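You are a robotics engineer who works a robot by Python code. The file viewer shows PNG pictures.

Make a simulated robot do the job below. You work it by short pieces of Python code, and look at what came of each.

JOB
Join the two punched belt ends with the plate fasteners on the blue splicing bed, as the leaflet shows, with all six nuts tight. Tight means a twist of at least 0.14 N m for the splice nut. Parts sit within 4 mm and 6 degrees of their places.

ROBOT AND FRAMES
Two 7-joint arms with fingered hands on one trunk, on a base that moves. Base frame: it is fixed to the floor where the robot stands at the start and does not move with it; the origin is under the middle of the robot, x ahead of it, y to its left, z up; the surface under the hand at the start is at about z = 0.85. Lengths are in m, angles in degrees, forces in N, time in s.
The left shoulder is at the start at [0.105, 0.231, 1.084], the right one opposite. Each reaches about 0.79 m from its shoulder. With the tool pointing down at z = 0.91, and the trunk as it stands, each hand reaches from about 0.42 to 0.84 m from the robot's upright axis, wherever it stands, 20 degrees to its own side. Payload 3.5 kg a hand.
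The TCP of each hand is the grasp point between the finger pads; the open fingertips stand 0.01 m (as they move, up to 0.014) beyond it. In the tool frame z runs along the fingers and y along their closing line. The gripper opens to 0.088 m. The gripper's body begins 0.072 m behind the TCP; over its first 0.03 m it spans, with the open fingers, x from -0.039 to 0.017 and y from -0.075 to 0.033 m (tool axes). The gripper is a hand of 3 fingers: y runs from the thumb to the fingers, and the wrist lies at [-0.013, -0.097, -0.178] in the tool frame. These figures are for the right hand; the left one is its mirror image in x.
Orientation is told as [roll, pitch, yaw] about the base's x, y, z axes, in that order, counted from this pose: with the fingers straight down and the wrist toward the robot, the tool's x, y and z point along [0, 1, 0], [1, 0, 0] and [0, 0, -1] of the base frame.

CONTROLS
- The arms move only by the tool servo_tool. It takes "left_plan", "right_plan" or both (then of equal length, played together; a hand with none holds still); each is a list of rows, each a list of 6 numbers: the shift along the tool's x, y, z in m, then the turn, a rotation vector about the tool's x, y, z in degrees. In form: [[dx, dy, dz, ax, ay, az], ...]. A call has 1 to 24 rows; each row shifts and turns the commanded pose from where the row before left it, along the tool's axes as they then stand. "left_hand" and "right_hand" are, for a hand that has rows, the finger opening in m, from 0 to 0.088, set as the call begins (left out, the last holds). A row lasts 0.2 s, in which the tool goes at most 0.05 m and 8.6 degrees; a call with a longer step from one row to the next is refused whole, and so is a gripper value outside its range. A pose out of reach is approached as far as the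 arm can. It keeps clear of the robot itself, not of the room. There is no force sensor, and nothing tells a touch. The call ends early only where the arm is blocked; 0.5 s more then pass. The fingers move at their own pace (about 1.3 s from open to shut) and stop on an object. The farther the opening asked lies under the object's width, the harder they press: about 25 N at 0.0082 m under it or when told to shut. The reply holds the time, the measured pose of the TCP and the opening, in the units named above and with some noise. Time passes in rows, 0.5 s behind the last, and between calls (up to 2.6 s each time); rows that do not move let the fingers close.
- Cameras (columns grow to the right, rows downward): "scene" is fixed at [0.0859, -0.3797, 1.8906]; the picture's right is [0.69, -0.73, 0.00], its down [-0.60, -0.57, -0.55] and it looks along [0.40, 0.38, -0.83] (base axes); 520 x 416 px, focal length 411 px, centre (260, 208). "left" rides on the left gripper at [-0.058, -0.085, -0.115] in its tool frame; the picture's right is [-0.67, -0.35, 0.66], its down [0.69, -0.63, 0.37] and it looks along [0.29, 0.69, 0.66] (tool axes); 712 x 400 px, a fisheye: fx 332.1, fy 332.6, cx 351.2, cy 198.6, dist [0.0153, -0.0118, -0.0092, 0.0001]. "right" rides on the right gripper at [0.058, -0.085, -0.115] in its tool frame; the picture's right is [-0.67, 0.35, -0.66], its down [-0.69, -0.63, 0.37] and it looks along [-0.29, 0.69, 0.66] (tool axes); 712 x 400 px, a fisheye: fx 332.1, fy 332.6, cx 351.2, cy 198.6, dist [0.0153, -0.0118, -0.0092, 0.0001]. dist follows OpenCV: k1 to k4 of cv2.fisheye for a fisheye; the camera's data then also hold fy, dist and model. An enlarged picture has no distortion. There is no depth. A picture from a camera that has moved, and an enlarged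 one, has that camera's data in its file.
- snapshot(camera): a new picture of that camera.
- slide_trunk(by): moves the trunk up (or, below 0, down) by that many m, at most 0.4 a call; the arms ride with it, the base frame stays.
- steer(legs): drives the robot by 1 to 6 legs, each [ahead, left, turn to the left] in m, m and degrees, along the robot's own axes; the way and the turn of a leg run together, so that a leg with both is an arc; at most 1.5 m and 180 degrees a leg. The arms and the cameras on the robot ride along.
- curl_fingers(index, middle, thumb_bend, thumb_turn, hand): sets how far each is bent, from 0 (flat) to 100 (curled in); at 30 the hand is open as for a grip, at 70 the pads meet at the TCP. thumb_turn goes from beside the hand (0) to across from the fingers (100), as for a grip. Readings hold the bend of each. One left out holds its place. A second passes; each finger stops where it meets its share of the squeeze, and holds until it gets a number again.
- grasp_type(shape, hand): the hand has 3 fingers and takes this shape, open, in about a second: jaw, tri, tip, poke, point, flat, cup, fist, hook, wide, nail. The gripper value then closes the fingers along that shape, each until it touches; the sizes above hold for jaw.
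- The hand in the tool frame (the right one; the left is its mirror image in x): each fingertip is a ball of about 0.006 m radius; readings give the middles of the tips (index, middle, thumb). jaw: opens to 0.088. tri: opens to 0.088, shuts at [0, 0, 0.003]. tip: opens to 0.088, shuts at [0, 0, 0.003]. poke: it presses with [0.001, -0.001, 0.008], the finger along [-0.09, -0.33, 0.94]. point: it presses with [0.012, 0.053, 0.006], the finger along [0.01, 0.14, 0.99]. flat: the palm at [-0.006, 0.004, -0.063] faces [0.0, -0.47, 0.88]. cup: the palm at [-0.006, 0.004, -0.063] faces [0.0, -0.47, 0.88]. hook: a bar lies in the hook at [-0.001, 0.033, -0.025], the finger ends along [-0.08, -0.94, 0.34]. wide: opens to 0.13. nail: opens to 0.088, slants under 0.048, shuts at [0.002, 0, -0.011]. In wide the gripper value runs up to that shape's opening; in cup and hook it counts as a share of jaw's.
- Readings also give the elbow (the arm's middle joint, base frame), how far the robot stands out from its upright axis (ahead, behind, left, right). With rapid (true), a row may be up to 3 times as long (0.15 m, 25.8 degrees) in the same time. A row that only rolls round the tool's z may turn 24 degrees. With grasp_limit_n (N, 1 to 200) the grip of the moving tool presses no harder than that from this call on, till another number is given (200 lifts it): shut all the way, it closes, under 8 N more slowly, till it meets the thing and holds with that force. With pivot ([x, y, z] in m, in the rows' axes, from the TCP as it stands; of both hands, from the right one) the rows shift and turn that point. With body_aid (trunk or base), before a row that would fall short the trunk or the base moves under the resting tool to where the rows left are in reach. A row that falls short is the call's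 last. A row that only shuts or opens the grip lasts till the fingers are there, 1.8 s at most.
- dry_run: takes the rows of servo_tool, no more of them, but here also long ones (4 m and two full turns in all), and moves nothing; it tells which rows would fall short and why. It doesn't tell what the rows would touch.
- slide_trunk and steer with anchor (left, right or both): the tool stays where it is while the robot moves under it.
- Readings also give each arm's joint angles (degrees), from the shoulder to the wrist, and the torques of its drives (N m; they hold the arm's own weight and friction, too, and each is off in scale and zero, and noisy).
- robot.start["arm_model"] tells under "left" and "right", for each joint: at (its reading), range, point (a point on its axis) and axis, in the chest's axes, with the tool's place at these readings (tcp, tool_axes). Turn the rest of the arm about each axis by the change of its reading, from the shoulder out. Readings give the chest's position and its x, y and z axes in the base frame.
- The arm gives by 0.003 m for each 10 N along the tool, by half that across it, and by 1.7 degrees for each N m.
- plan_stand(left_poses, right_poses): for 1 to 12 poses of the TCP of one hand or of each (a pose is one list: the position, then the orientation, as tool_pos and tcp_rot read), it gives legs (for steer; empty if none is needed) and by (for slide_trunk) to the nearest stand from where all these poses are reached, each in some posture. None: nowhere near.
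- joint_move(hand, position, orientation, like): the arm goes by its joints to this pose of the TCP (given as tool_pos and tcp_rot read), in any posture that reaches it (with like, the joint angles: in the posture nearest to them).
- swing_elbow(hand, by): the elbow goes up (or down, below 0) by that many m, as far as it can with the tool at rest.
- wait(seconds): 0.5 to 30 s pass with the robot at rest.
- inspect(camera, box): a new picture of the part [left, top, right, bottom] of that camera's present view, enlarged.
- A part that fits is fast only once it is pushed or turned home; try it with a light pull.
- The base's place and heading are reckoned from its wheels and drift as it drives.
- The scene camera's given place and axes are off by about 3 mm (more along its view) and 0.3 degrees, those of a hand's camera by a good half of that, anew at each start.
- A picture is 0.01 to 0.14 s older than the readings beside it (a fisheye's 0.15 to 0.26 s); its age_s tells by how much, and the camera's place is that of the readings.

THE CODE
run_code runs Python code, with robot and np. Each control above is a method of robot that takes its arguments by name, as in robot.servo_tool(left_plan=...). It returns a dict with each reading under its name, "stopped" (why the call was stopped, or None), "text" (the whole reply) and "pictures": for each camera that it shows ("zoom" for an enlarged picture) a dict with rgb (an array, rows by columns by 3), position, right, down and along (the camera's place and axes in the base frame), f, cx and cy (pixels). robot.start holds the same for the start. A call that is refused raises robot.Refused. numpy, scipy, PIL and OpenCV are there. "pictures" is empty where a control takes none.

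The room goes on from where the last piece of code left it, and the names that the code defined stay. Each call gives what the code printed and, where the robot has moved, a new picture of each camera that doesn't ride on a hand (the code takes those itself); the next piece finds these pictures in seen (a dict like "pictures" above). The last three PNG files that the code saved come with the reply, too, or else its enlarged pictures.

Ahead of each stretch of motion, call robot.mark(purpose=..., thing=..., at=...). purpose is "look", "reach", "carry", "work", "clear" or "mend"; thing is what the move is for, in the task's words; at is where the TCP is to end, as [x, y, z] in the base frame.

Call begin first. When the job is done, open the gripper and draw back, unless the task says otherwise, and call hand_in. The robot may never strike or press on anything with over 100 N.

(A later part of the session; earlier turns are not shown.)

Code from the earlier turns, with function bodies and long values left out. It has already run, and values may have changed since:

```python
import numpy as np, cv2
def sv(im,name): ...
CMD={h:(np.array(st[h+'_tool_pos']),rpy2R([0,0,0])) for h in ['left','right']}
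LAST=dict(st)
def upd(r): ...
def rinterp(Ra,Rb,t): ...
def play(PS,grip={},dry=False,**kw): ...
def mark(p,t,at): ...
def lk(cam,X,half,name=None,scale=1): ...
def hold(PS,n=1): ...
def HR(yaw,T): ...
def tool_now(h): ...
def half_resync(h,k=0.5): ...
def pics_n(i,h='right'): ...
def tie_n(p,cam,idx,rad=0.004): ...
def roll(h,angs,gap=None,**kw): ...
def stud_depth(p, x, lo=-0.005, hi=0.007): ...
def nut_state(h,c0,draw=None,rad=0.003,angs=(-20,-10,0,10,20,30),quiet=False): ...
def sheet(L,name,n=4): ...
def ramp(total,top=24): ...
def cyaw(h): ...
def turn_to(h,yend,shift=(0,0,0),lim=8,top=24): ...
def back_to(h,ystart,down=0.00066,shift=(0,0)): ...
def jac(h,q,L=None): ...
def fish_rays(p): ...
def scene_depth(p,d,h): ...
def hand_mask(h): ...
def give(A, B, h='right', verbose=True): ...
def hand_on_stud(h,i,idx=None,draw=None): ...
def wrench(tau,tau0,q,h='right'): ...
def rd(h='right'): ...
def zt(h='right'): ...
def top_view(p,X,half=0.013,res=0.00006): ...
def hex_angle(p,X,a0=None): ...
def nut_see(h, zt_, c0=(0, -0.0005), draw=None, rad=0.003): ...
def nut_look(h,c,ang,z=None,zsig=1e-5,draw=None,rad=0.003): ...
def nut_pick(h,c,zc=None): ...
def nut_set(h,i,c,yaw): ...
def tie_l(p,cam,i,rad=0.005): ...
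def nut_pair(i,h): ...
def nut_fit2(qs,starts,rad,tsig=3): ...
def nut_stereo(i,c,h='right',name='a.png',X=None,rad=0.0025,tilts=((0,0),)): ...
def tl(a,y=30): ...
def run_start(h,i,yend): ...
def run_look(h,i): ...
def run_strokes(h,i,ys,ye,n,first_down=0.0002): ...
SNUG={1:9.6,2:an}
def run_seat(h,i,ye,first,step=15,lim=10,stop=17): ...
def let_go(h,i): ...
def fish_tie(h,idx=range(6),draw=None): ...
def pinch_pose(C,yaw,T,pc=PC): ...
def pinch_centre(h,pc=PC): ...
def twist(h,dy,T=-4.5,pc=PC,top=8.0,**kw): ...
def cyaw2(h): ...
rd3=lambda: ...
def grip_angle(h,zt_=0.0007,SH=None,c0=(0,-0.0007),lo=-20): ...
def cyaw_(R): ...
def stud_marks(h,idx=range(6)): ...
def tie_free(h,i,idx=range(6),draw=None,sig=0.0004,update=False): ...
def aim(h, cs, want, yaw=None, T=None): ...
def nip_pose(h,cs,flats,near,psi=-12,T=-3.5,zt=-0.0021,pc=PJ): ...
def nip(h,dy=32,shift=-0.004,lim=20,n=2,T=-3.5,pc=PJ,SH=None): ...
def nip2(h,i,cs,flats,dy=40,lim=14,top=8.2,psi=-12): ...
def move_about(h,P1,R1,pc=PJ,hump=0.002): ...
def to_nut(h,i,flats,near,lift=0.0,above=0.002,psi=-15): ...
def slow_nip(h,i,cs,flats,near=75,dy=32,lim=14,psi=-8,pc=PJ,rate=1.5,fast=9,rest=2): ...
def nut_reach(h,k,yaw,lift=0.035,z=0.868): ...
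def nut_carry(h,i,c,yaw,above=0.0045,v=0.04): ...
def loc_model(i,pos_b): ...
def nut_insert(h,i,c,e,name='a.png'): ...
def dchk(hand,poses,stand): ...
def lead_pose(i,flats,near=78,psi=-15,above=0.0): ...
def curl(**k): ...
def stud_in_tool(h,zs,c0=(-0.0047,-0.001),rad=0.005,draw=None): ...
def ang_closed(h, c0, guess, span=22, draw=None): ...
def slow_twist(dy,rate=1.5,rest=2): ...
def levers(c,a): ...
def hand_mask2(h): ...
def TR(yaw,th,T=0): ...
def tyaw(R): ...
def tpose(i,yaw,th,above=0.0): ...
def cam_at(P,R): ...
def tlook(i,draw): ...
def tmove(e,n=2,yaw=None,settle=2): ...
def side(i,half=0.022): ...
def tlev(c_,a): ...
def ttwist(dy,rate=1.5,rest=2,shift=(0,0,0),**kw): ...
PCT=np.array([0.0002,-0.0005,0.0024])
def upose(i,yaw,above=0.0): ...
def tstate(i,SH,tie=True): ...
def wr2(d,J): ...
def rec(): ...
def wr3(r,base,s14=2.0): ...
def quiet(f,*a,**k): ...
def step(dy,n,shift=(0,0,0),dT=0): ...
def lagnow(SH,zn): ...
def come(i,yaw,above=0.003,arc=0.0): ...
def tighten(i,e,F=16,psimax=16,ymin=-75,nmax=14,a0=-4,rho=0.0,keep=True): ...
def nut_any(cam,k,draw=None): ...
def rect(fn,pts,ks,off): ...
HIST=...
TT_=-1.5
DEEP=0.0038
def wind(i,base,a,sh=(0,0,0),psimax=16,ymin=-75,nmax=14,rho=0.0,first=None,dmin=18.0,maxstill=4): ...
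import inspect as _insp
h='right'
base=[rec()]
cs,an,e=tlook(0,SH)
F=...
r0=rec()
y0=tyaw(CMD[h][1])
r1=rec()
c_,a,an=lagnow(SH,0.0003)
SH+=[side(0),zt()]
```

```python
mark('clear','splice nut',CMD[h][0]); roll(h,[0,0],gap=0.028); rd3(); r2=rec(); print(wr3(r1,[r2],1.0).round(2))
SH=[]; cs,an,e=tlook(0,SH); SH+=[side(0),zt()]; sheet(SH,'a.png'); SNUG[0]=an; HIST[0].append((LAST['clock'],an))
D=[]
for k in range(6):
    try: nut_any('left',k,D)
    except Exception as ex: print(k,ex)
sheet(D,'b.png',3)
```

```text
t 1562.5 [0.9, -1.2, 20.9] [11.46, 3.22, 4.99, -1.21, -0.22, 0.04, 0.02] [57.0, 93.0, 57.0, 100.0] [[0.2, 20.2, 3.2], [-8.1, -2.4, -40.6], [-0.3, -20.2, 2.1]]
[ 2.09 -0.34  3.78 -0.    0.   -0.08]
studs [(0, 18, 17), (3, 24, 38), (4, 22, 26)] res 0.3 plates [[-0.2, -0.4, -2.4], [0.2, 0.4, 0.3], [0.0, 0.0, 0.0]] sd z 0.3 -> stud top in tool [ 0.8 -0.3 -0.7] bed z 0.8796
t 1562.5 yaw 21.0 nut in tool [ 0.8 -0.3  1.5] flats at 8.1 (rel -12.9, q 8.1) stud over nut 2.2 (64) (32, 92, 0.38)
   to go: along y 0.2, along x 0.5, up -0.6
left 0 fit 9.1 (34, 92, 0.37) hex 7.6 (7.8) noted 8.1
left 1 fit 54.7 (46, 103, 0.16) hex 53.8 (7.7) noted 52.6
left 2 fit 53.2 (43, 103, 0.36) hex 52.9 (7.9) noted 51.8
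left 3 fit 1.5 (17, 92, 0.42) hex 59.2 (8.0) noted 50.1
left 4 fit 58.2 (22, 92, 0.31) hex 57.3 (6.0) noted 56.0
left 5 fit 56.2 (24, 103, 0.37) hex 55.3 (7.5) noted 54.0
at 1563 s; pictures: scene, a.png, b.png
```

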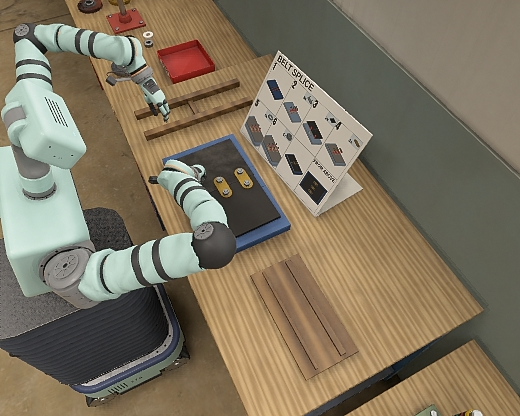

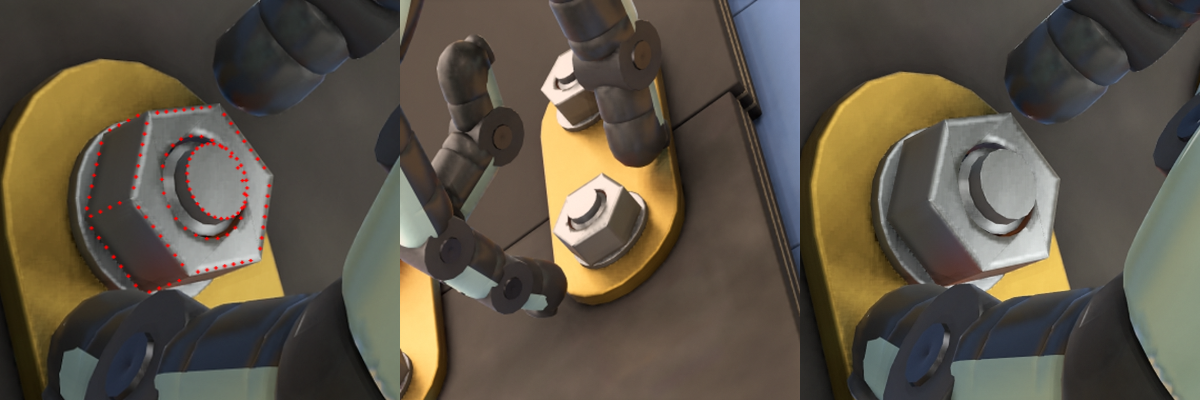

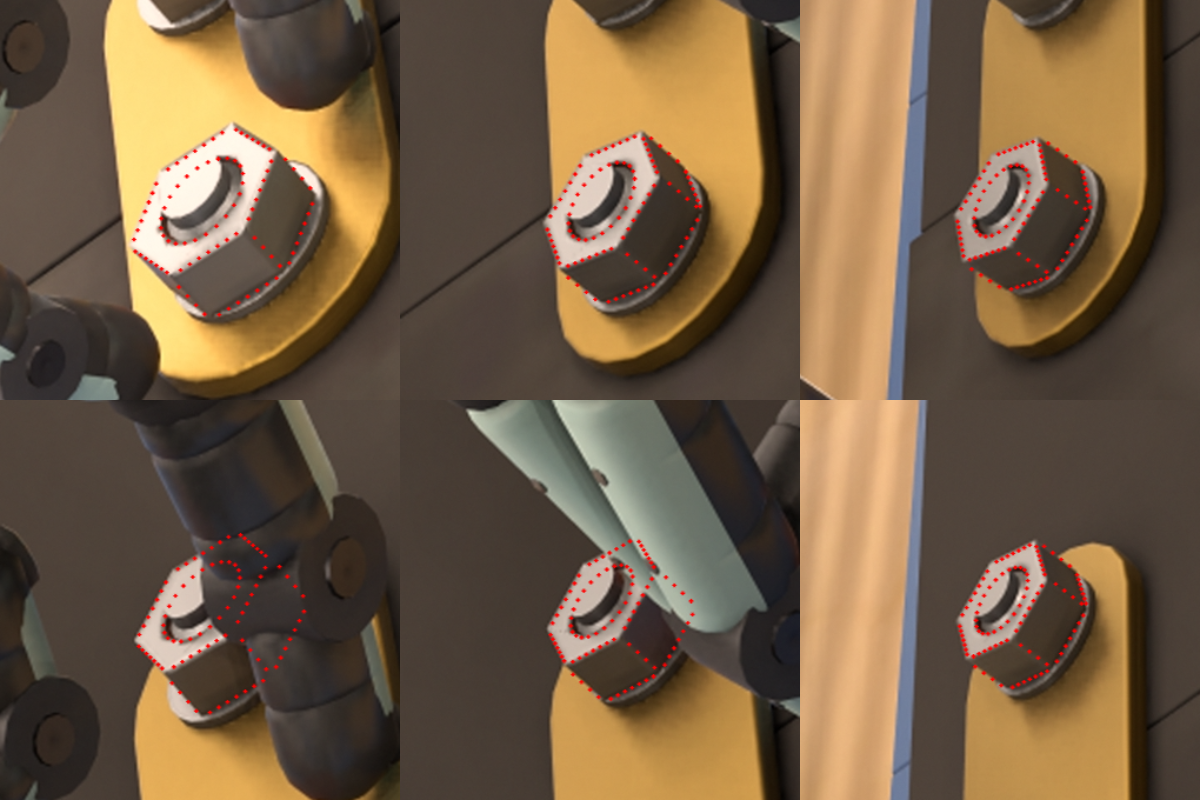

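```python
half_resync(h); P0,R0=CMD[h]; R1=HR(10,TT_); P1=P0+[0,0,0.03]
mark('reach','splice nut',P1)
play({h:[(P0+[0,0,z_],rinterp(R0,R1,a_)) for z_,a_ in ((0.006,0),(0.018,0.5),(0.03,1))]})
r=upd(robot.grasp_type(shape='nail',hand='right')); rd3(); print(LAST['right_finger_gap'])
roll(h,[0],gap=0.017); rd3(); print(LAST['right_finger_gap'])
P,R=tool_now(h); a=lk('left',P+R@[0,0,-0.01],0.035); b=lk('right',P+R@[0,0,-0.005],0.03); sv(np.hstack([a['rgb'],b['rgb']]),'a.png')
```

```text
t 1564.5 [-0.1, -1.8, 10.1] [11.17, 3.41, 4.77, -1.54, -0.27, -0.08, 0.04] [33.0, 93.0, 33.0, 98.0] [[0.3, 46.6, 3.1], [-8.1, -2.4, -40.6], [-0.6, -50.3, 1.1]]
0.0842
  t 1566.9 [-0.1, -1.8, 10.1] [11.18, 3.43, 4.81, -1.62, -0.28, -0.1, 0.04] [72.0, 93.0, 50.0, 100.0] [[1.7, 14.8, -11.3], [-7.2, -3.5, -40.2], [1.5, -14.9, -12.1]]
0.0184
at 1567 s; pictures: scene, a.png
```

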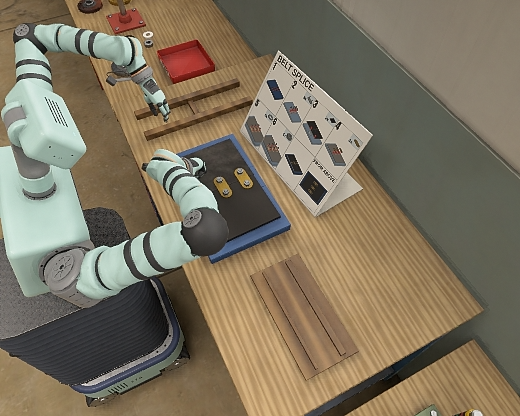

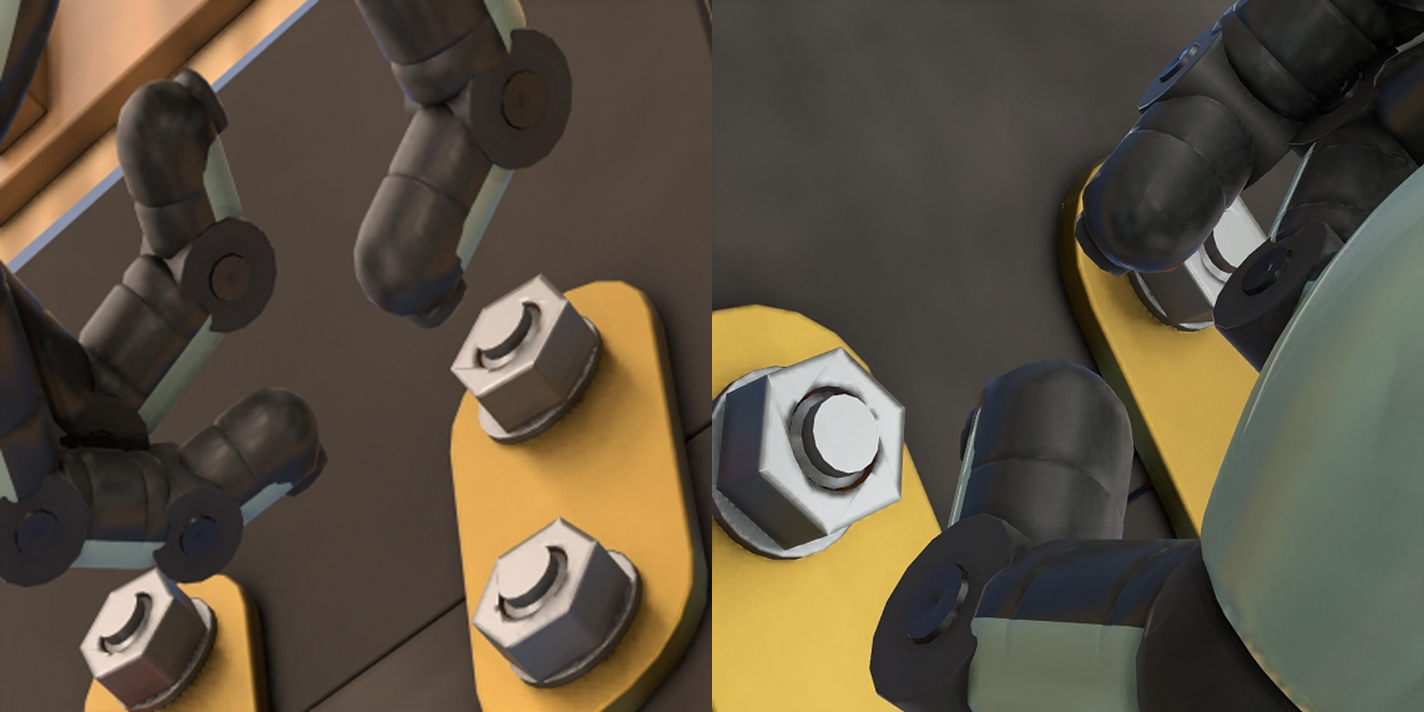

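```python
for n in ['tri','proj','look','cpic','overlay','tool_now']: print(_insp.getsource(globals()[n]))
FT=[]
for k in range(4):
    r=upd(robot.snapshot(camera='right')); FT.append(r['right_fingertips'])
FT=np.array(FT); print((FT.mean(0)*1000).round(1),(FT.std(0)*1000).round(1),LAST['clock'])
P,R=tool_now(h); F=FT.mean(0)
NP=[lk(cam,P+R@(F[j]+[0,0,0.002]),0.013) for j in (0,2) for cam in ('left','right')]
sv(np.hstack([NP[0]['rgb'],NP[1]['rgb']]),'a.png'); sv(np.hstack([NP[2]['rgb'],NP[3]['rgb']]),'b.png')
for p in NP: print(p['rgb'].shape, (R.T@(np.array(p['position'])-P)).round(3), (R.T@np.array(p['right'])).round(2),(R.T@np.array(p['down'])).round(2))
```

```text
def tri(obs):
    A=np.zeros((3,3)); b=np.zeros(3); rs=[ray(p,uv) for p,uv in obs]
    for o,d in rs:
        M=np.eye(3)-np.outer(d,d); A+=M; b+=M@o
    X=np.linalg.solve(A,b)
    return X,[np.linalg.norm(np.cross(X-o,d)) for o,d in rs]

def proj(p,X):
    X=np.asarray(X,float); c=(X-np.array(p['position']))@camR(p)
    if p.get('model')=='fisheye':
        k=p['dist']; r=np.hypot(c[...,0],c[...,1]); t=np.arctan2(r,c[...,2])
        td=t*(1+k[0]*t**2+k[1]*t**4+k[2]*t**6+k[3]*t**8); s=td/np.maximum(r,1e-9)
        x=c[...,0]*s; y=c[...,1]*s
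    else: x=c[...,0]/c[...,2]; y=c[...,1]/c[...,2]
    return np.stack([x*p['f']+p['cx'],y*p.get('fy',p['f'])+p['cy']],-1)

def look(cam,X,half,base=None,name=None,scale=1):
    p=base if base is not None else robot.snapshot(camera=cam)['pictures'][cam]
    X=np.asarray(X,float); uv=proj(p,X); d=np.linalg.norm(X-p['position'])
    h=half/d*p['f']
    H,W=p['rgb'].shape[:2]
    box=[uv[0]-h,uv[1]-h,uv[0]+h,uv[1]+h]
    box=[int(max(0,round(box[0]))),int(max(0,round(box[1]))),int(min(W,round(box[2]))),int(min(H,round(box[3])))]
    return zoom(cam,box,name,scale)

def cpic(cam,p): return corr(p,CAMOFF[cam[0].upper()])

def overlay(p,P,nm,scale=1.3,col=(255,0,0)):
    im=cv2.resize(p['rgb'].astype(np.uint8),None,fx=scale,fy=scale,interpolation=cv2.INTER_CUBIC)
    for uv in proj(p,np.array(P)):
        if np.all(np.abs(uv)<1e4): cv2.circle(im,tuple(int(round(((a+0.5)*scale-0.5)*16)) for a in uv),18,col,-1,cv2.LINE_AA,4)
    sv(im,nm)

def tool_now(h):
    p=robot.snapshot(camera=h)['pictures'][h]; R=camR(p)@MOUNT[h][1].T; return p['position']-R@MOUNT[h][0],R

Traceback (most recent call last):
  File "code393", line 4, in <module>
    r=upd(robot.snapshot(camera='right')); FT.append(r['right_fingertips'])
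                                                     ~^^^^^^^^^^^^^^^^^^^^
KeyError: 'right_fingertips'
at 1567 s; pictures: none, as the robot has not moved
```

```python
P,R=tool_now(h); F=np.array(LAST['right_fingertips'])
NP=[lk(cam,P+R@(F[j]+[0,0,0.002]),0.013) for j in (0,2) for cam in ('left','right')]
sv(np.hstack([cv2.resize(q['rgb'],(712,712)) for q in NP[:2]]),'a.png'); sv(np.hstack([cv2.resize(q['rgb'],(712,712)) for q in NP[2:]]),'b.png')
for p in NP: print(p['rgb'].shape, (R.T@(np.array(p['position'])-P)).round(3), (R.T@np.array(p['right'])).round(2),(R.T@np.array(p['down'])).round(2),p['f'])
```

```text
(712, 712, 3) [ 0.301  0.059 -0.179] [ 0.41 -0.66  0.63] [0.56 0.73 0.39] 2656.1
(712, 712, 3) [ 0.058 -0.085 -0.115] [-0.67  0.35 -0.66] [-0.69 -0.63  0.36] 2656.1
(712, 712, 3) [ 0.301  0.059 -0.179] [ 0.41 -0.66  0.63] [0.56 0.73 0.39] 2656.1
(712, 712, 3) [ 0.058 -0.085 -0.115] [-0.67  0.35 -0.66] [-0.69 -0.63  0.36] 2656.1
at 1567 s; pictures: a.png, b.png
```

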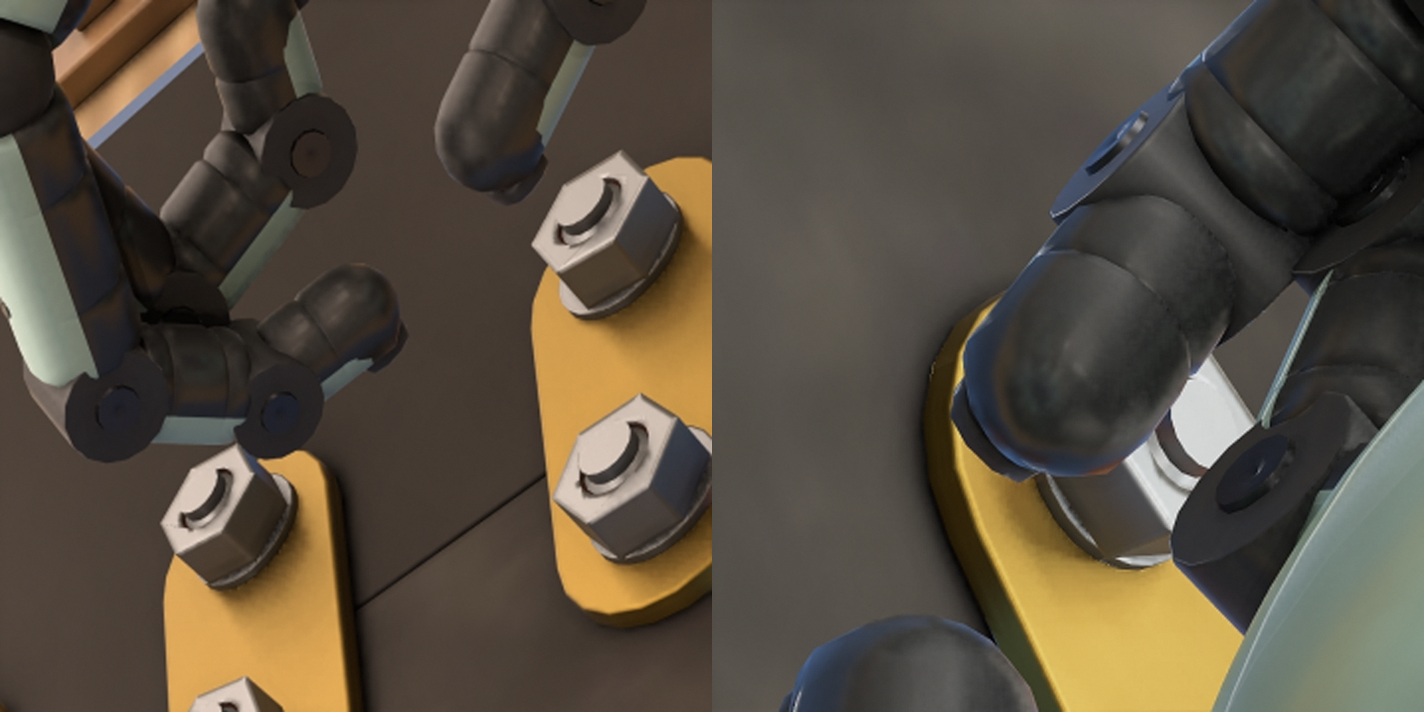

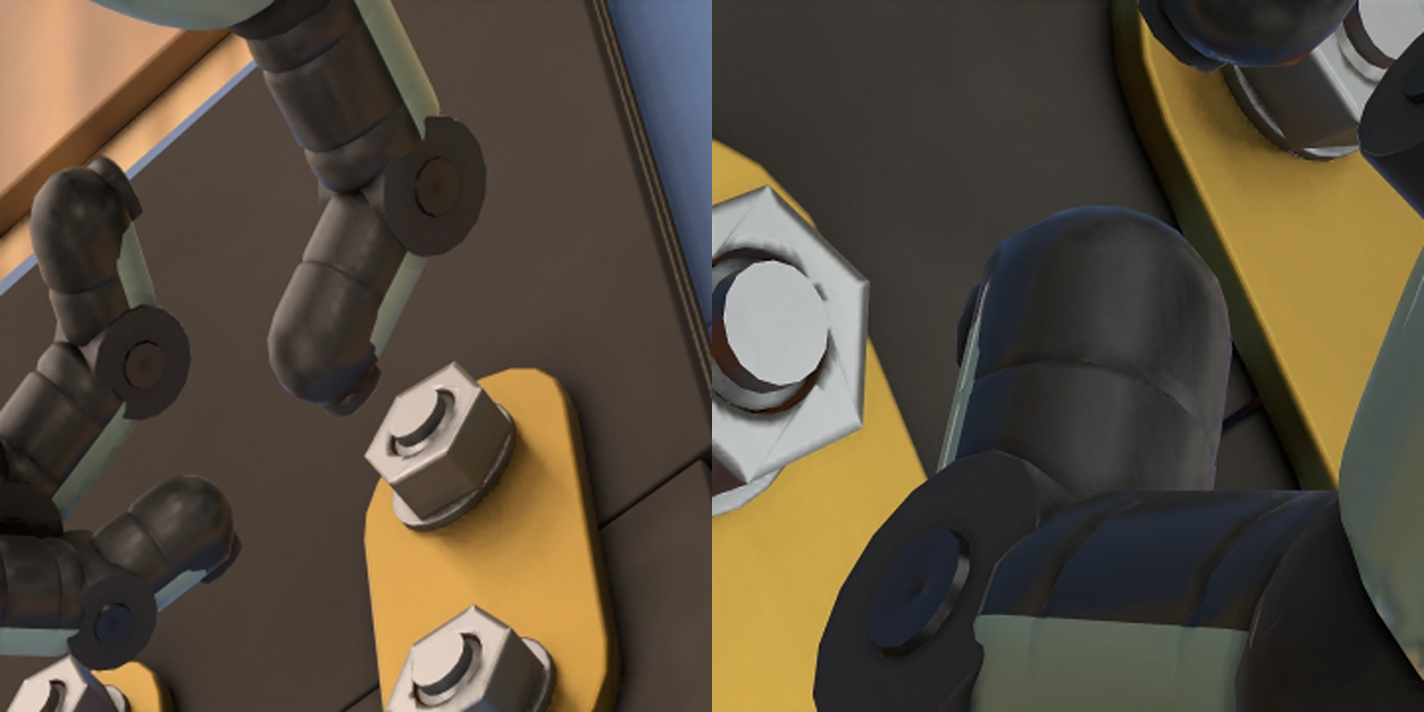

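```python
PCT_TIP=PCT.copy(); DEEP_TIP=DEEP
PCT=np.array([0.0012,0.0,-0.0117]); DEEP=0.0020
half_resync(h); P0,R0=CMD[h]; P1,R1=upose(0,11,0.011); mark('reach','splice nut',P1-[0,0,0.011]); print((P1-P0).round(4))
play(hold({h:[(P0+(P1-P0)*k/3,rinterp(R0,R1,k/3)) for k in (1,2,3)]},1),{h:0.026}); rd3(); print(LAST['right_finger_gap'])
SH=[]; cs,an,e=tlook(0,SH); SH+=[side(0,0.03)]; sheet(SH,'a.png')
```

```text
[-0.0014  0.0009 -0.0306]
  t 1567.9 [-0.1, -1.5, 10.7] [11.31, 3.19, 4.82, -1.36, -0.29, -0.11, 0.08] [70.0, 93.0, 50.0, 100.0] [[1.7, 18.9, -11.3], [-8.2, -3.5, -40.1], [1.5, -18.7, -12.0]]
0.0257
studs [(0, 24, 17), (3, 0, 3)] res 0.0 plates [[0.0, -0.0, -0.0], [0.0, 0.0, 0.0], [0.0, 0.0, 0.0]] sd z 2.5 -> stud top in tool [ 1.1 -1.1 -0.9] bed z 0.88
t 1567.9 yaw 10.9 nut in tool [ 1.  -1.   1.3] flats at 8.4 (rel -2.5, q 9.2) stud over nut 1.9 (87) (22, 92, 0.21)
   to go: along y -0.8, along x -0.1, up -12.8
at 1568 s; pictures: scene, a.png
```

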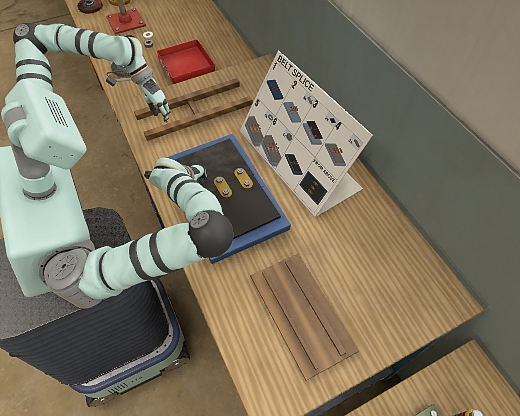

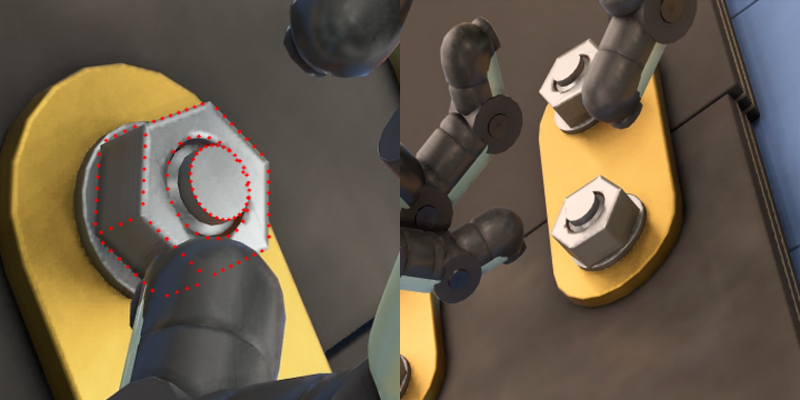

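```python
mark('work','splice nut',CMD[h][0]+e); tmove(e-[0,0,0.0002],4,settle=1); base=[rec()]; rd3()
SH=[]; cs,an,e=tlook(0,SH); SH+=[side(0,0.03)]; base.append(rec())
if np.linalg.norm(e)<0.003:
    roll(h,[0,0],gap=0.0,grasp_limit_n=8); print(LAST['right_finger_gap']); rd3(); print(wr3(rec(),base,1.0).round(2))
    c_,a,an=lagnow(SH,cs[2]+0.0022); print(c_,a,an); SH+=[side(0,0.03)]
sheet(SH,'a.png')
```

```text
t 1568.9 [0.0, -1.5, 10.7] [12.01, 3.25, 4.96, -1.23, -0.28, -0.16, 0.07] [70.0, 93.0, 50.0, 100.0] [[1.7, 18.9, -11.3], [-8.2, -3.5, -40.1], [1.5, -18.7, -12.0]]
studs [(0, 27, 22), (3, 3, 4)] res 0.0 plates [[-0.0, -0.0, 0.0], [0.0, 0.0, 0.0], [0.0, 0.0, 0.0]] sd z 2.3 -> stud top in tool [ -0.2   1.1 -15.2] bed z 0.8799
t 1568.9 yaw 10.7 nut in tool [ -0.3   1.3 -13. ] flats at 8.1 (rel -2.6, q 8.4) stud over nut 1.9 (27) (33, 92, 0.33)
   to go: along y 1.0, along x -1.4, up 1.5
0.0154
  t 1571.0 [-0.1, -1.5, 10.7] [11.35, 3.63, 4.6, -0.02, 0.06, 0.12, -0.03] [72.0, 97.0, 50.0, 100.0] [[2.2, 14.5, -10.3], [-8.2, -3.5, -44.4], [2.8, -11.6, -12.1]]
[ 0.71 -2.33  0.44  0.    0.   -0.12]
[-0.0003  0.0011 -0.0129] -2.816651354771338 7.835721813462741
at 1571 s; pictures: scene, a.png
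```

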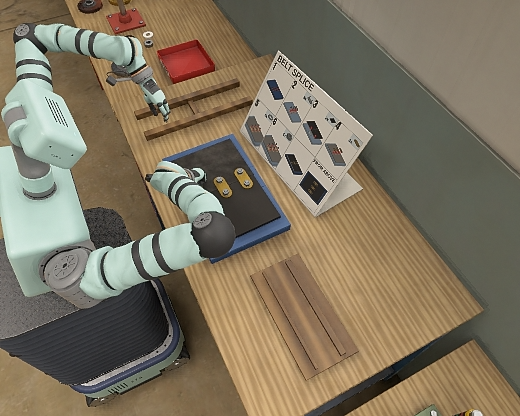

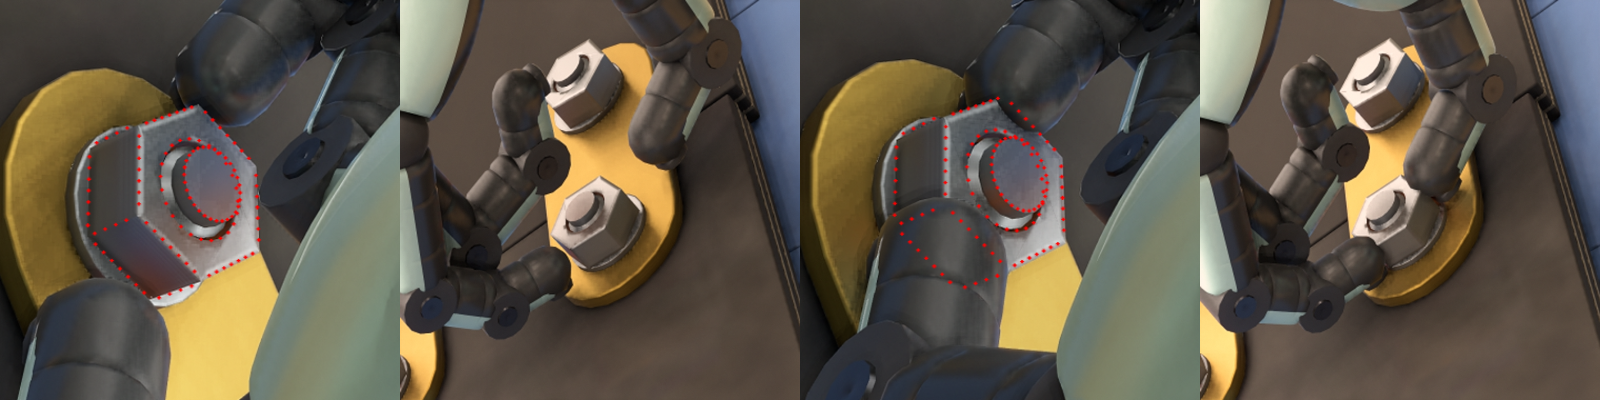

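```python
mark('work','splice nut',CMD[h][0]); step(0,3,(0.0008,-0.0022,0.0013)); rd3()
roll(h,[0,0],gap=0.0,grasp_limit_n=15); print(LAST['right_finger_gap']); rd3(); print(wr3(rec(),base,1.0).round(2))
SH=[]; c_,a,an=lagnow(SH,-0.0117); print(c_*1000,a,an); SH+=[side(0,0.03)]
f=rec()['f']
if f[0,1]-f[2,1]>21:
    step(12,6); print(LAST['right_finger_gap']); rd3(); print(wr3(rec(),base,1.0).round(2)); c_,a,an=lagnow(SH,-0.0117); print(c_*1000,a,an); SH+=[side(0,0.03)]
sheet(SH,'a.png')
```

```text
t 1571.8 [0.1, -1.3, 10.8] [11.93, 5.39, 3.97, -1.55, -0.32, -0.64, 0.0] [72.0, 100.0, 50.0, 100.0] [[2.2, 14.2, -11.3], [-8.8, -2.1, -49.1], [2.8, -11.6, -12.1]]
0.0141
  t 1572.3 [0.0, -1.2, 10.7] [11.47, 5.38, 4.08, -1.45, -0.21, -0.53, -0.07] [72.0, 100.0, 50.0, 100.0] [[2.4, 14.1, -9.8], [-8.8, -2.1, -49.1], [2.9, -10.8, -12.0]]
[-2.5  -0.98 -0.05  0.    0.   -0.07]
[  0.4157   1.6182 -11.6499] -3.0190428207526097 7.735005561949385
0.0139
  t 1573.9 [0.0, -1.2, -1.0] [11.23, 4.56, 3.1, -1.43, 0.12, -0.73, 0.05] [72.0, 100.0, 50.0, 100.0] [[2.4, 14.1, -9.8], [-8.8, -2.1, -49.1], [0.9, -12.0, -11.6]]
[-3.96 -0.95  1.08  0.    0.    0.14]
[  0.2175   0.6855 -11.6722] 7.283914845316275 6.243557213935478
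at 1574 s; pictures: scene, a.png
```

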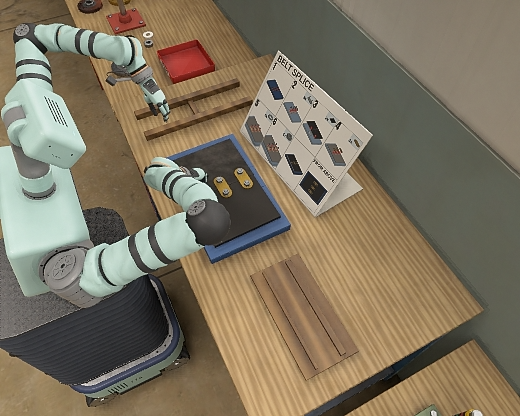

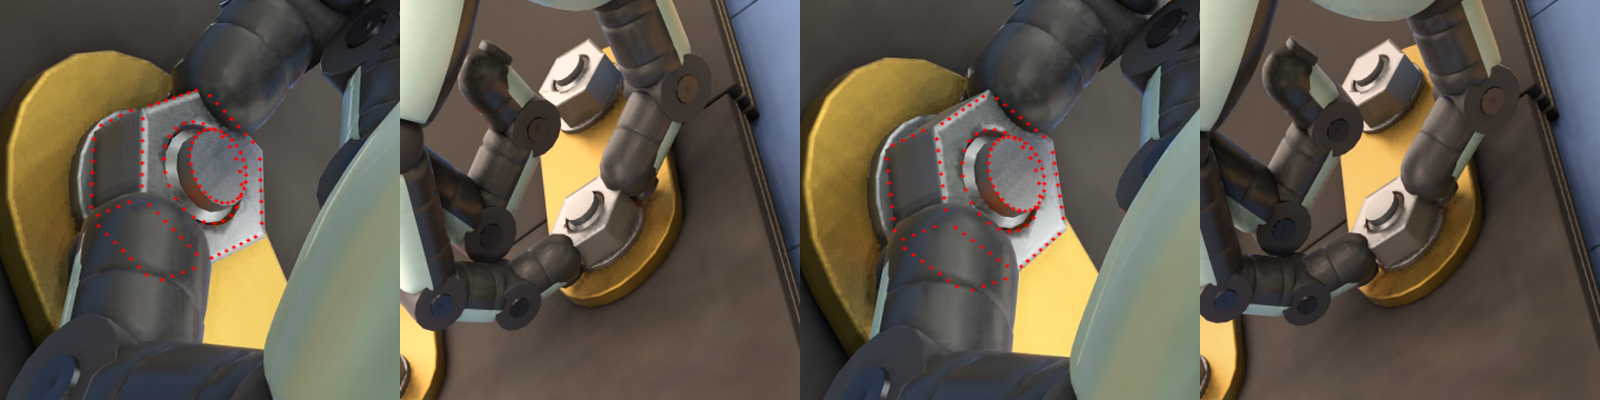

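```python
ZN=-0.0117
def wind2(i,base,a,sh=(0,0,0),psimax=16,ymin=-75,nmax=6,rho=0.0,first=None,dmin=21.0,maxstill=3,rate=1.5,dmax=13):
    L=[]; SH=[]; why='steps'; an0=SNUG[i]; still=0; tot=0
    for k in range(nmax):
        m=psimax-a; dy=float(np.clip(m/(1-0.6*rho),0,dmax)); dy=0 if dy<1.2 else dy
        if k==0 and first: dy=first
        n=max(2,int(np.ceil(dy/rate)))
        if dy>0 or np.linalg.norm(sh)>0.0006: step(dy,n,sh)
        else: upd(robot.wait(seconds=1.0))
        r=rec(); r['z']=LAST[h+'_tool_pos'][2]; w=wr3(r,base,1.0); c_,a,an=lagnow(SH,ZN); r.update(w=w,a=a,an=an,c=c_*1000); L.append(r); f=r['f']; c=r['c']
        adv=(an0-an+15)%60-15; an0=an; tot+=adv; rho=float(np.clip(adv/dy,0,1)) if dy>2.5 else 0.5*rho
        s,co=np.sin(np.radians(a)),np.cos(np.radians(a)); Rb=(f[0,1]-f[2,1])/2; si=-(f[0,0]-c[0])*co+Rb*s; st_=(f[2,0]-c[0])*co+Rb*s
        print('t %.1f turn %.1f lag %.1f flats %.1f adv %.1f  M %.2f (j7 %.2f) F'%(r['t'],dy,a,an,adv,w[5],r['tau'][6]),w[:3].round(1),'nut',c[:2].round(1),'index',f[0].round(1),'thumb',f[2].round(1),'levers %.1f %.1f'%(si,st_),r['z'],LAST[h+'_finger_gap'])
        sh=[-0.0002*np.clip(w[1],-3,3),np.clip(0.2*(si-st_)*0.001,-0.0005,0.0005)-0.00005*np.clip(w[0],-3,3),0.0002*np.clip(w[2]-1.5,0,3)]
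        still=still+1 if adv<1.5 and a>psimax-3 else 0
        if 2*Rb<dmin: why='tips closing in'; break
        if max(si,st_)>=4.8 or a>psimax+4: why='corner near'; break
        if still>=maxstill: why='nut stands'; break
        if tyaw(CMD[h][1])<ymin: why='range'; break
    SNUG[i]=an; print('stopped by',why,'advance %.1f'%tot); SH.append(side(i,0.03)); sheet(SH[-8:],'a.png'); return L,a
SNUG[0]=an; mark('work','splice nut',CMD[h][0])
L,a=wind2(0,base,a,sh=(0,-0.0005,0),psimax=14,nmax=4)
```

```text
t 1575.0 turn 6.7 lag 13.1 flats 5.8 adv 0.4  M 0.09 (j7 0.04) F [-3.1  0.1  1.8] nut [0.5 0.4] index [ 3.2 13.7 -9.8] thumb [  0.3 -12.9 -11.9] levers 0.4 2.8 0.8934 0.014
t 1576.0 turn 0.0 lag 13.8 flats 6.5 adv -0.7  M 0.18 (j7 0.10) F [-3.3 -0.2  1.5] nut [0.5 0.4] index [ 3.2 13.7 -9.8] thumb [  1.3 -12.7 -11.9] levers 0.5 3.9 0.8933 0.0139
t 1577.0 turn 0.0 lag 13.5 flats 6.2 adv 0.3  M 0.11 (j7 0.07) F [-2.5 -0.2  1.9] nut [0.6 0.4] index [ 3.2 13.7 -9.8] thumb [  1.3 -12.7 -11.9] levers 0.5 3.8 0.8933 0.0139
stopped by nut stands advance 0.0
at 1577 s; pictures: scene, a.png
```

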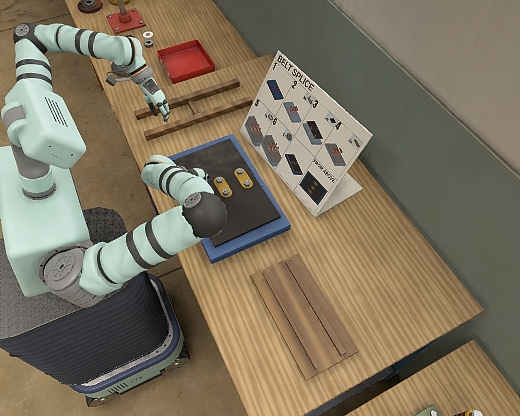

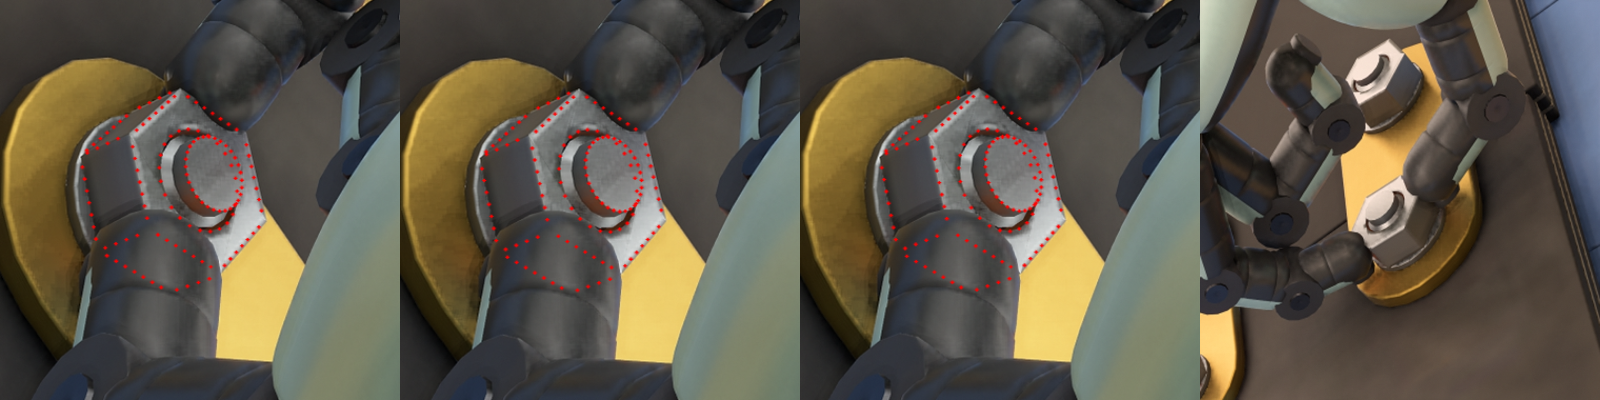

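```python
mark('work','splice nut',CMD[h][0])
L,a=wind2(0,base,a,sh=(0,-0.0017,0.0002),psimax=22,nmax=3,first=4,dmax=6)
```

```text
t 1577.9 turn 4.0 lag 16.0 flats 4.6 adv 1.6  M 0.15 (j7 0.08) F [-3.1 -0.2  1.6] nut [3.1 0.5] index [  2.1  13.9 -10.8] thumb [  3.9 -11.7 -11.7] levers 4.4 4.3 0.8937 0.0146
t 1579.0 turn 6.0 lag 21.7 flats 4.1 adv 0.5  M 0.06 (j7 0.15) F [0.5 2.8 1.9] nut [3.8 0.2] index [  2.1  13.9 -10.8] thumb [  3.5 -13.3 -12. ] levers 6.6 4.8 0.8946 0.0146
stopped by corner near advance 2.1
at 1579 s; pictures: scene, a.png
```

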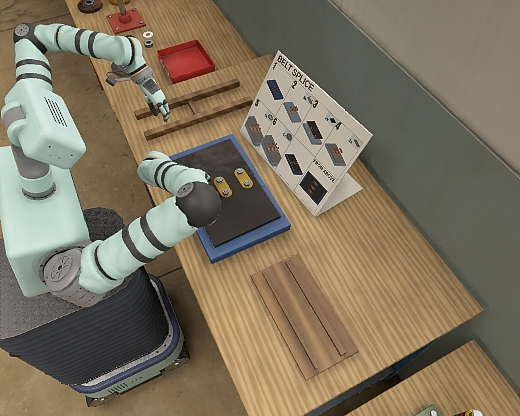

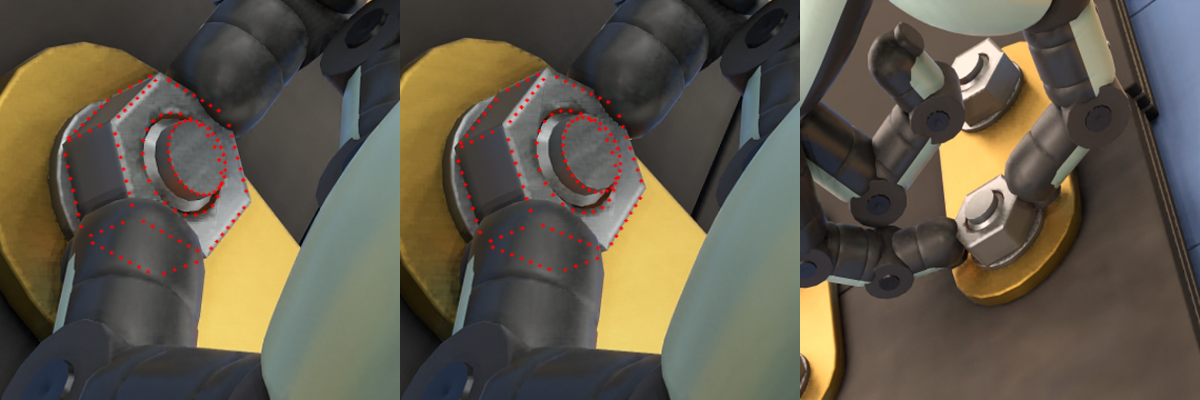

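```python
mark('reach','splice nut',CMD[h][0]); roll(h,[0,0],gap=0.026); rd3(); after=[rec()]
print([round(float(wr3(r,after,1.0)[5]),2) for r in L])
PCT=np.array([0.0021,0.0,-0.0115]); DEEP=0.0024
SH=[]; cs,an,e=tlook(0,SH); SNUG[0]=an
tmove(e*[1,1,0],4,yaw=an+1,settle=1); cs,an,e=tlook(0,SH); SH.append(side(0,0.03)); sheet(SH,'a.png'); rd3()
```

```text
t 1580.4 [-0.1, -1.4, -17.8] [11.38, 4.46, 4.41, -1.37, -0.28, -0.24, 0.05] [69.0, 95.0, 50.0, 100.0] [[1.0, 18.8, -9.9], [-7.6, -3.3, -42.1], [2.5, -18.8, -11.2]]
[0.18, 0.09]
studs [(0, 17, 12), (2, 20, 27)] res 0.2 plates [[0.0, -0.4, -0.1], [-0.0, 0.0, 0.0], [-0.0, 0.4, 0.0]] sd z 0.6 -> stud top in tool [  3.9  -0.4 -14.5] bed z 0.8795
t 1580.4 yaw -17.9 nut in tool [  3.8  -0.2 -12.3] flats at 5.5 (rel 23.4, q 8.6) stud over nut 2.1 (12) (26, 103, 0.17)
   to go: along y -0.4, along x 1.8, up 0.6
studs [(0, 23, 19), (3, 4, 6)] res 0.0 plates [[0.0, -0.0, -0.0], [0.0, 0.0, 0.0], [0.0, 0.0, 0.0]] sd z 2.4 -> stud top in tool [  2.   -0.8 -14.5] bed z 0.8803
t 1581.9 yaw 6.5 nut in tool [  2.1  -0.6 -12.3] flats at 5.7 (rel -0.8, q 8.1) stud over nut 2.0 (21) (25, 92, 0.69)
   to go: along y -0.9, along x -0.1, up 0.6
  t 1581.9 [0.2, -1.4, 6.4] [11.32, 3.82, 5.04, -0.75, -0.33, -0.08, 0.03] [69.0, 93.0, 50.0, 100.0] [[1.0, 18.8, -9.9], [-8.2, -3.3, -40.4], [1.2, -19.2, -10.9]]
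at 1582 s; pictures: scene, a.png
```

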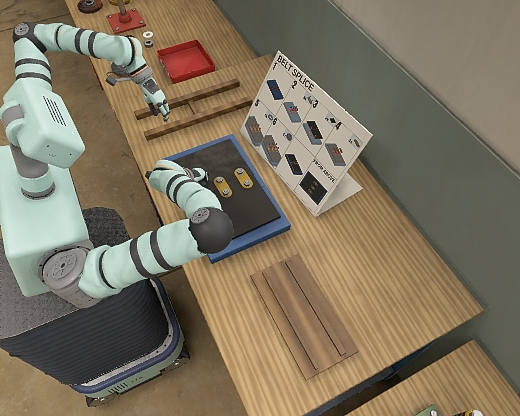

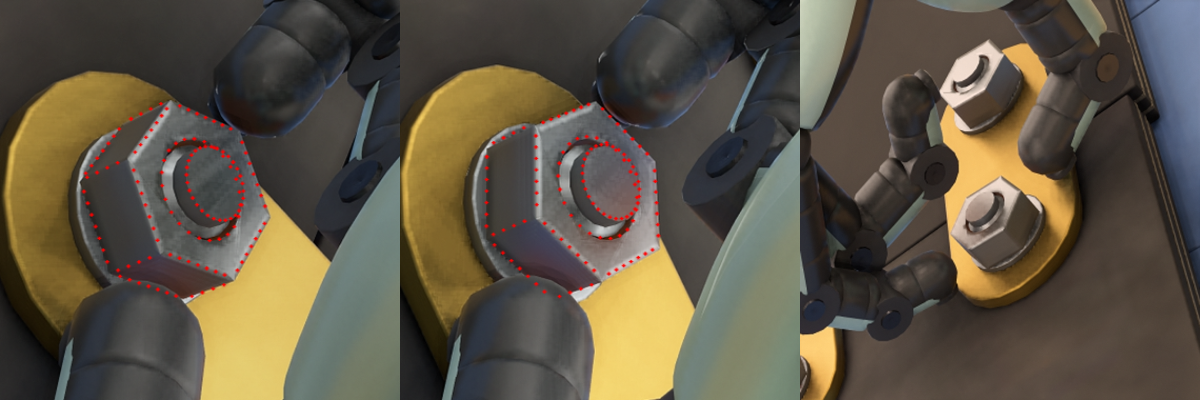

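```python
PCT=np.array([0.0018,0.0,-0.0104]); DEEP=0.0019; ZN=-0.0101
mark('work','splice nut',CMD[h][0]); tmove(np.array([e[0],e[1],0.0022]),2,settle=1); base=[rec()]; SH=[]; cs,an,e=tlook(0,SH); base.append(rec())
roll(h,[0,0],gap=0.0,grasp_limit_n=12); print(LAST['right_finger_gap']); rd3(); print(wr3(rec(),base,1.0).round(2))
c_,a,an=lagnow(SH,cs[2]+0.0022); print(c_*1000,a,an)
P,R=tool_now(h); X=P+R@c_-[0,0,0.003]
A=lk('left',X,0.015); B=lk('right',X,0.02); sv(np.hstack([cv2.resize(A['rgb'],(712,712)),cv2.resize(B['rgb'],(712,712))]),'a.png')
```

```text
studs [(0, 19, 20), (3, 3, 7)] res 0.0 plates [[0.0, -0.0, -0.0], [0.0, 0.0, 0.0], [0.0, 0.0, 0.0]] sd z 2.4 -> stud top in tool [  1.9   0.5 -12.8] bed z 0.8808
t 1582.6 yaw 6.4 nut in tool [  1.9   0.5 -10.6] flats at 6.0 (rel -0.4, q 8.3) stud over nut 2.2 (24) (21, 92, 0.33)
   to go: along y 0.5, along x 0.1, up 0.5
0.0142
  t 1584.5 [-0.1, -1.4, 6.4] [11.13, 3.57, 4.71, -0.03, 0.03, 0.19, 0.0] [72.0, 97.0, 50.0, 100.0] [[1.9, 14.0, -9.7], [-6.9, -2.4, -45.0], [1.1, -12.4, -12.2]]
[ 0.99 -1.91  0.23  0.    0.   -0.06]
[  2.1362  -0.152  -10.5948] -0.4372669329249277 5.920218172233886
at 1585 s; pictures: scene, a.png
```

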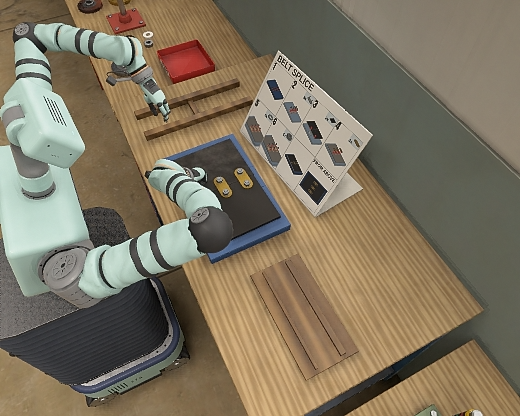

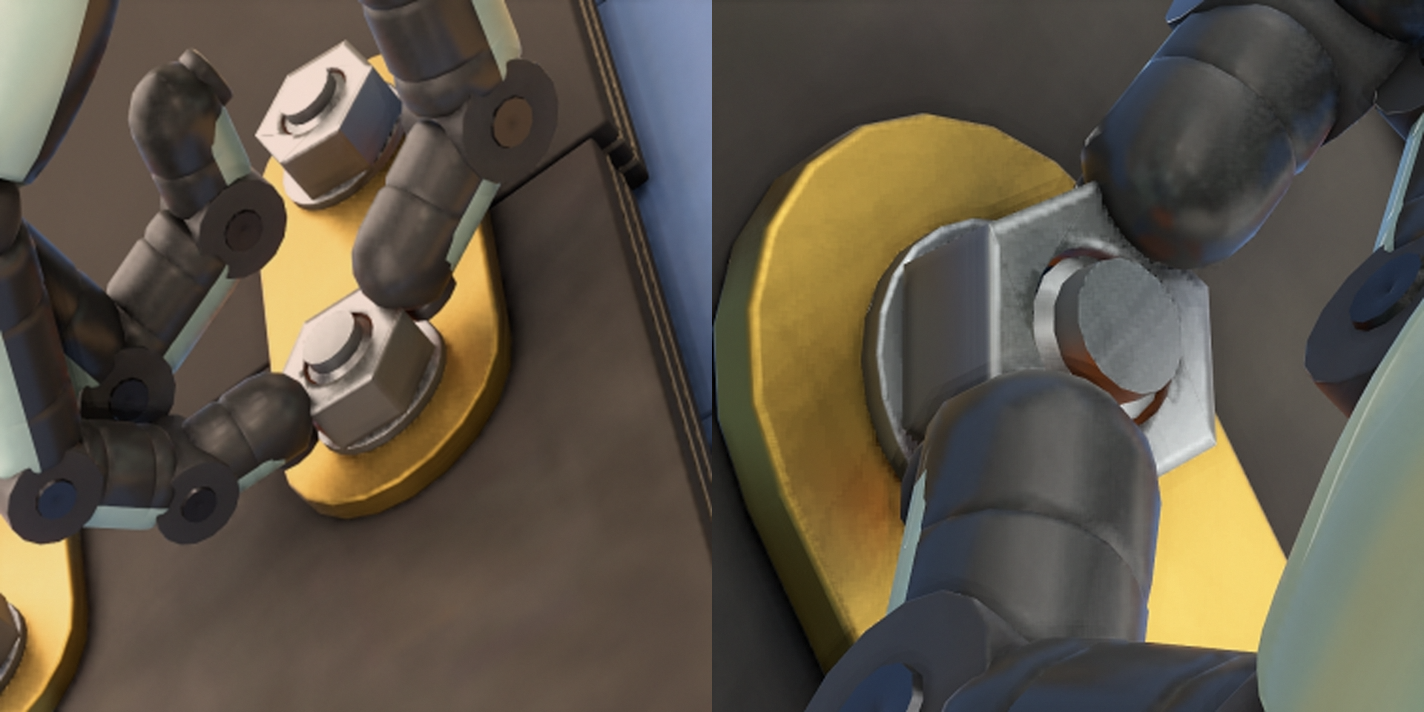

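```python
mark('work','splice nut',CMD[h][0]); roll(h,[0,0],gap=0.0,grasp_limit_n=23); print(LAST['right_finger_gap']); rd3()
ZN=-0.0106; SNUG[0]=an; f=rec()['f']
if f[0,1]-f[2,1]>21: L,a=wind2(0,base,a,sh=(0,0,0),psimax=17,nmax=5,first=10,dmax=7)
```

```text
0.0136
  t 1585.2 [0.0, -1.3, 6.3] [10.66, 3.32, 4.81, 0.11, -0.09, 0.29, 0.02] [72.0, 100.0, 50.0, 100.0] [[2.5, 13.6, -9.9], [-7.6, -2.3, -48.7], [1.3, -10.4, -11.6]]
t 1587.0 turn 10.0 lag 8.0 flats 4.7 adv 1.2  M 0.17 (j7 0.06) F [-3.3 -0.8  0.8] nut [ 1.4 -0.4] index [ 2.5 13.6 -9.9] thumb [ -0.2 -11.  -11.7] levers 0.6 0.2 0.8954 0.013
t 1588.3 turn 7.0 lag 11.2 flats 0.9 adv 3.8  M 0.19 (j7 0.10) F [-2.6 -0.1  1.3] nut [ 1.7 -0.9] index [ 2.5 13.6 -9.9] thumb [  0.3 -11.7 -12.4] levers 1.6 1.1 0.8956 0.0131
t 1589.6 turn 7.0 lag 12.6 flats 55.5 adv 5.4  M 0.32 (j7 0.16) F [-3.5 -0.7  3.1] nut [ 2.4 -1.3] index [ 2.5 13.6 -9.9] thumb [  1.  -12.3 -11.1] levers 2.7 1.5 0.8976 0.0134
t 1590.8 turn 7.0 lag 15.1 flats 51.2 adv 4.3  M 0.37 (j7 0.22) F [-2.9 -1.2  1.8] nut [ 2.7 -1.5] index [ 2.5 13.6 -9.9] thumb [  1.  -12.3 -11.1] levers 3.6 1.7 0.8977 0.0135
t 1591.9 turn 3.1 lag 18.1 flats 51.0 adv 0.2  M 0.23 (j7 0.22) F [-0.   1.3  2.4] nut [ 2.4 -1.7] index [ 2.5 13.6 -9.9] thumb [  2.9 -13.4 -11.2] levers 4.1 4.7 0.8979 0.0135
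stopped by steps advance 15.0
at 1592 s; pictures: scene, a.png
```

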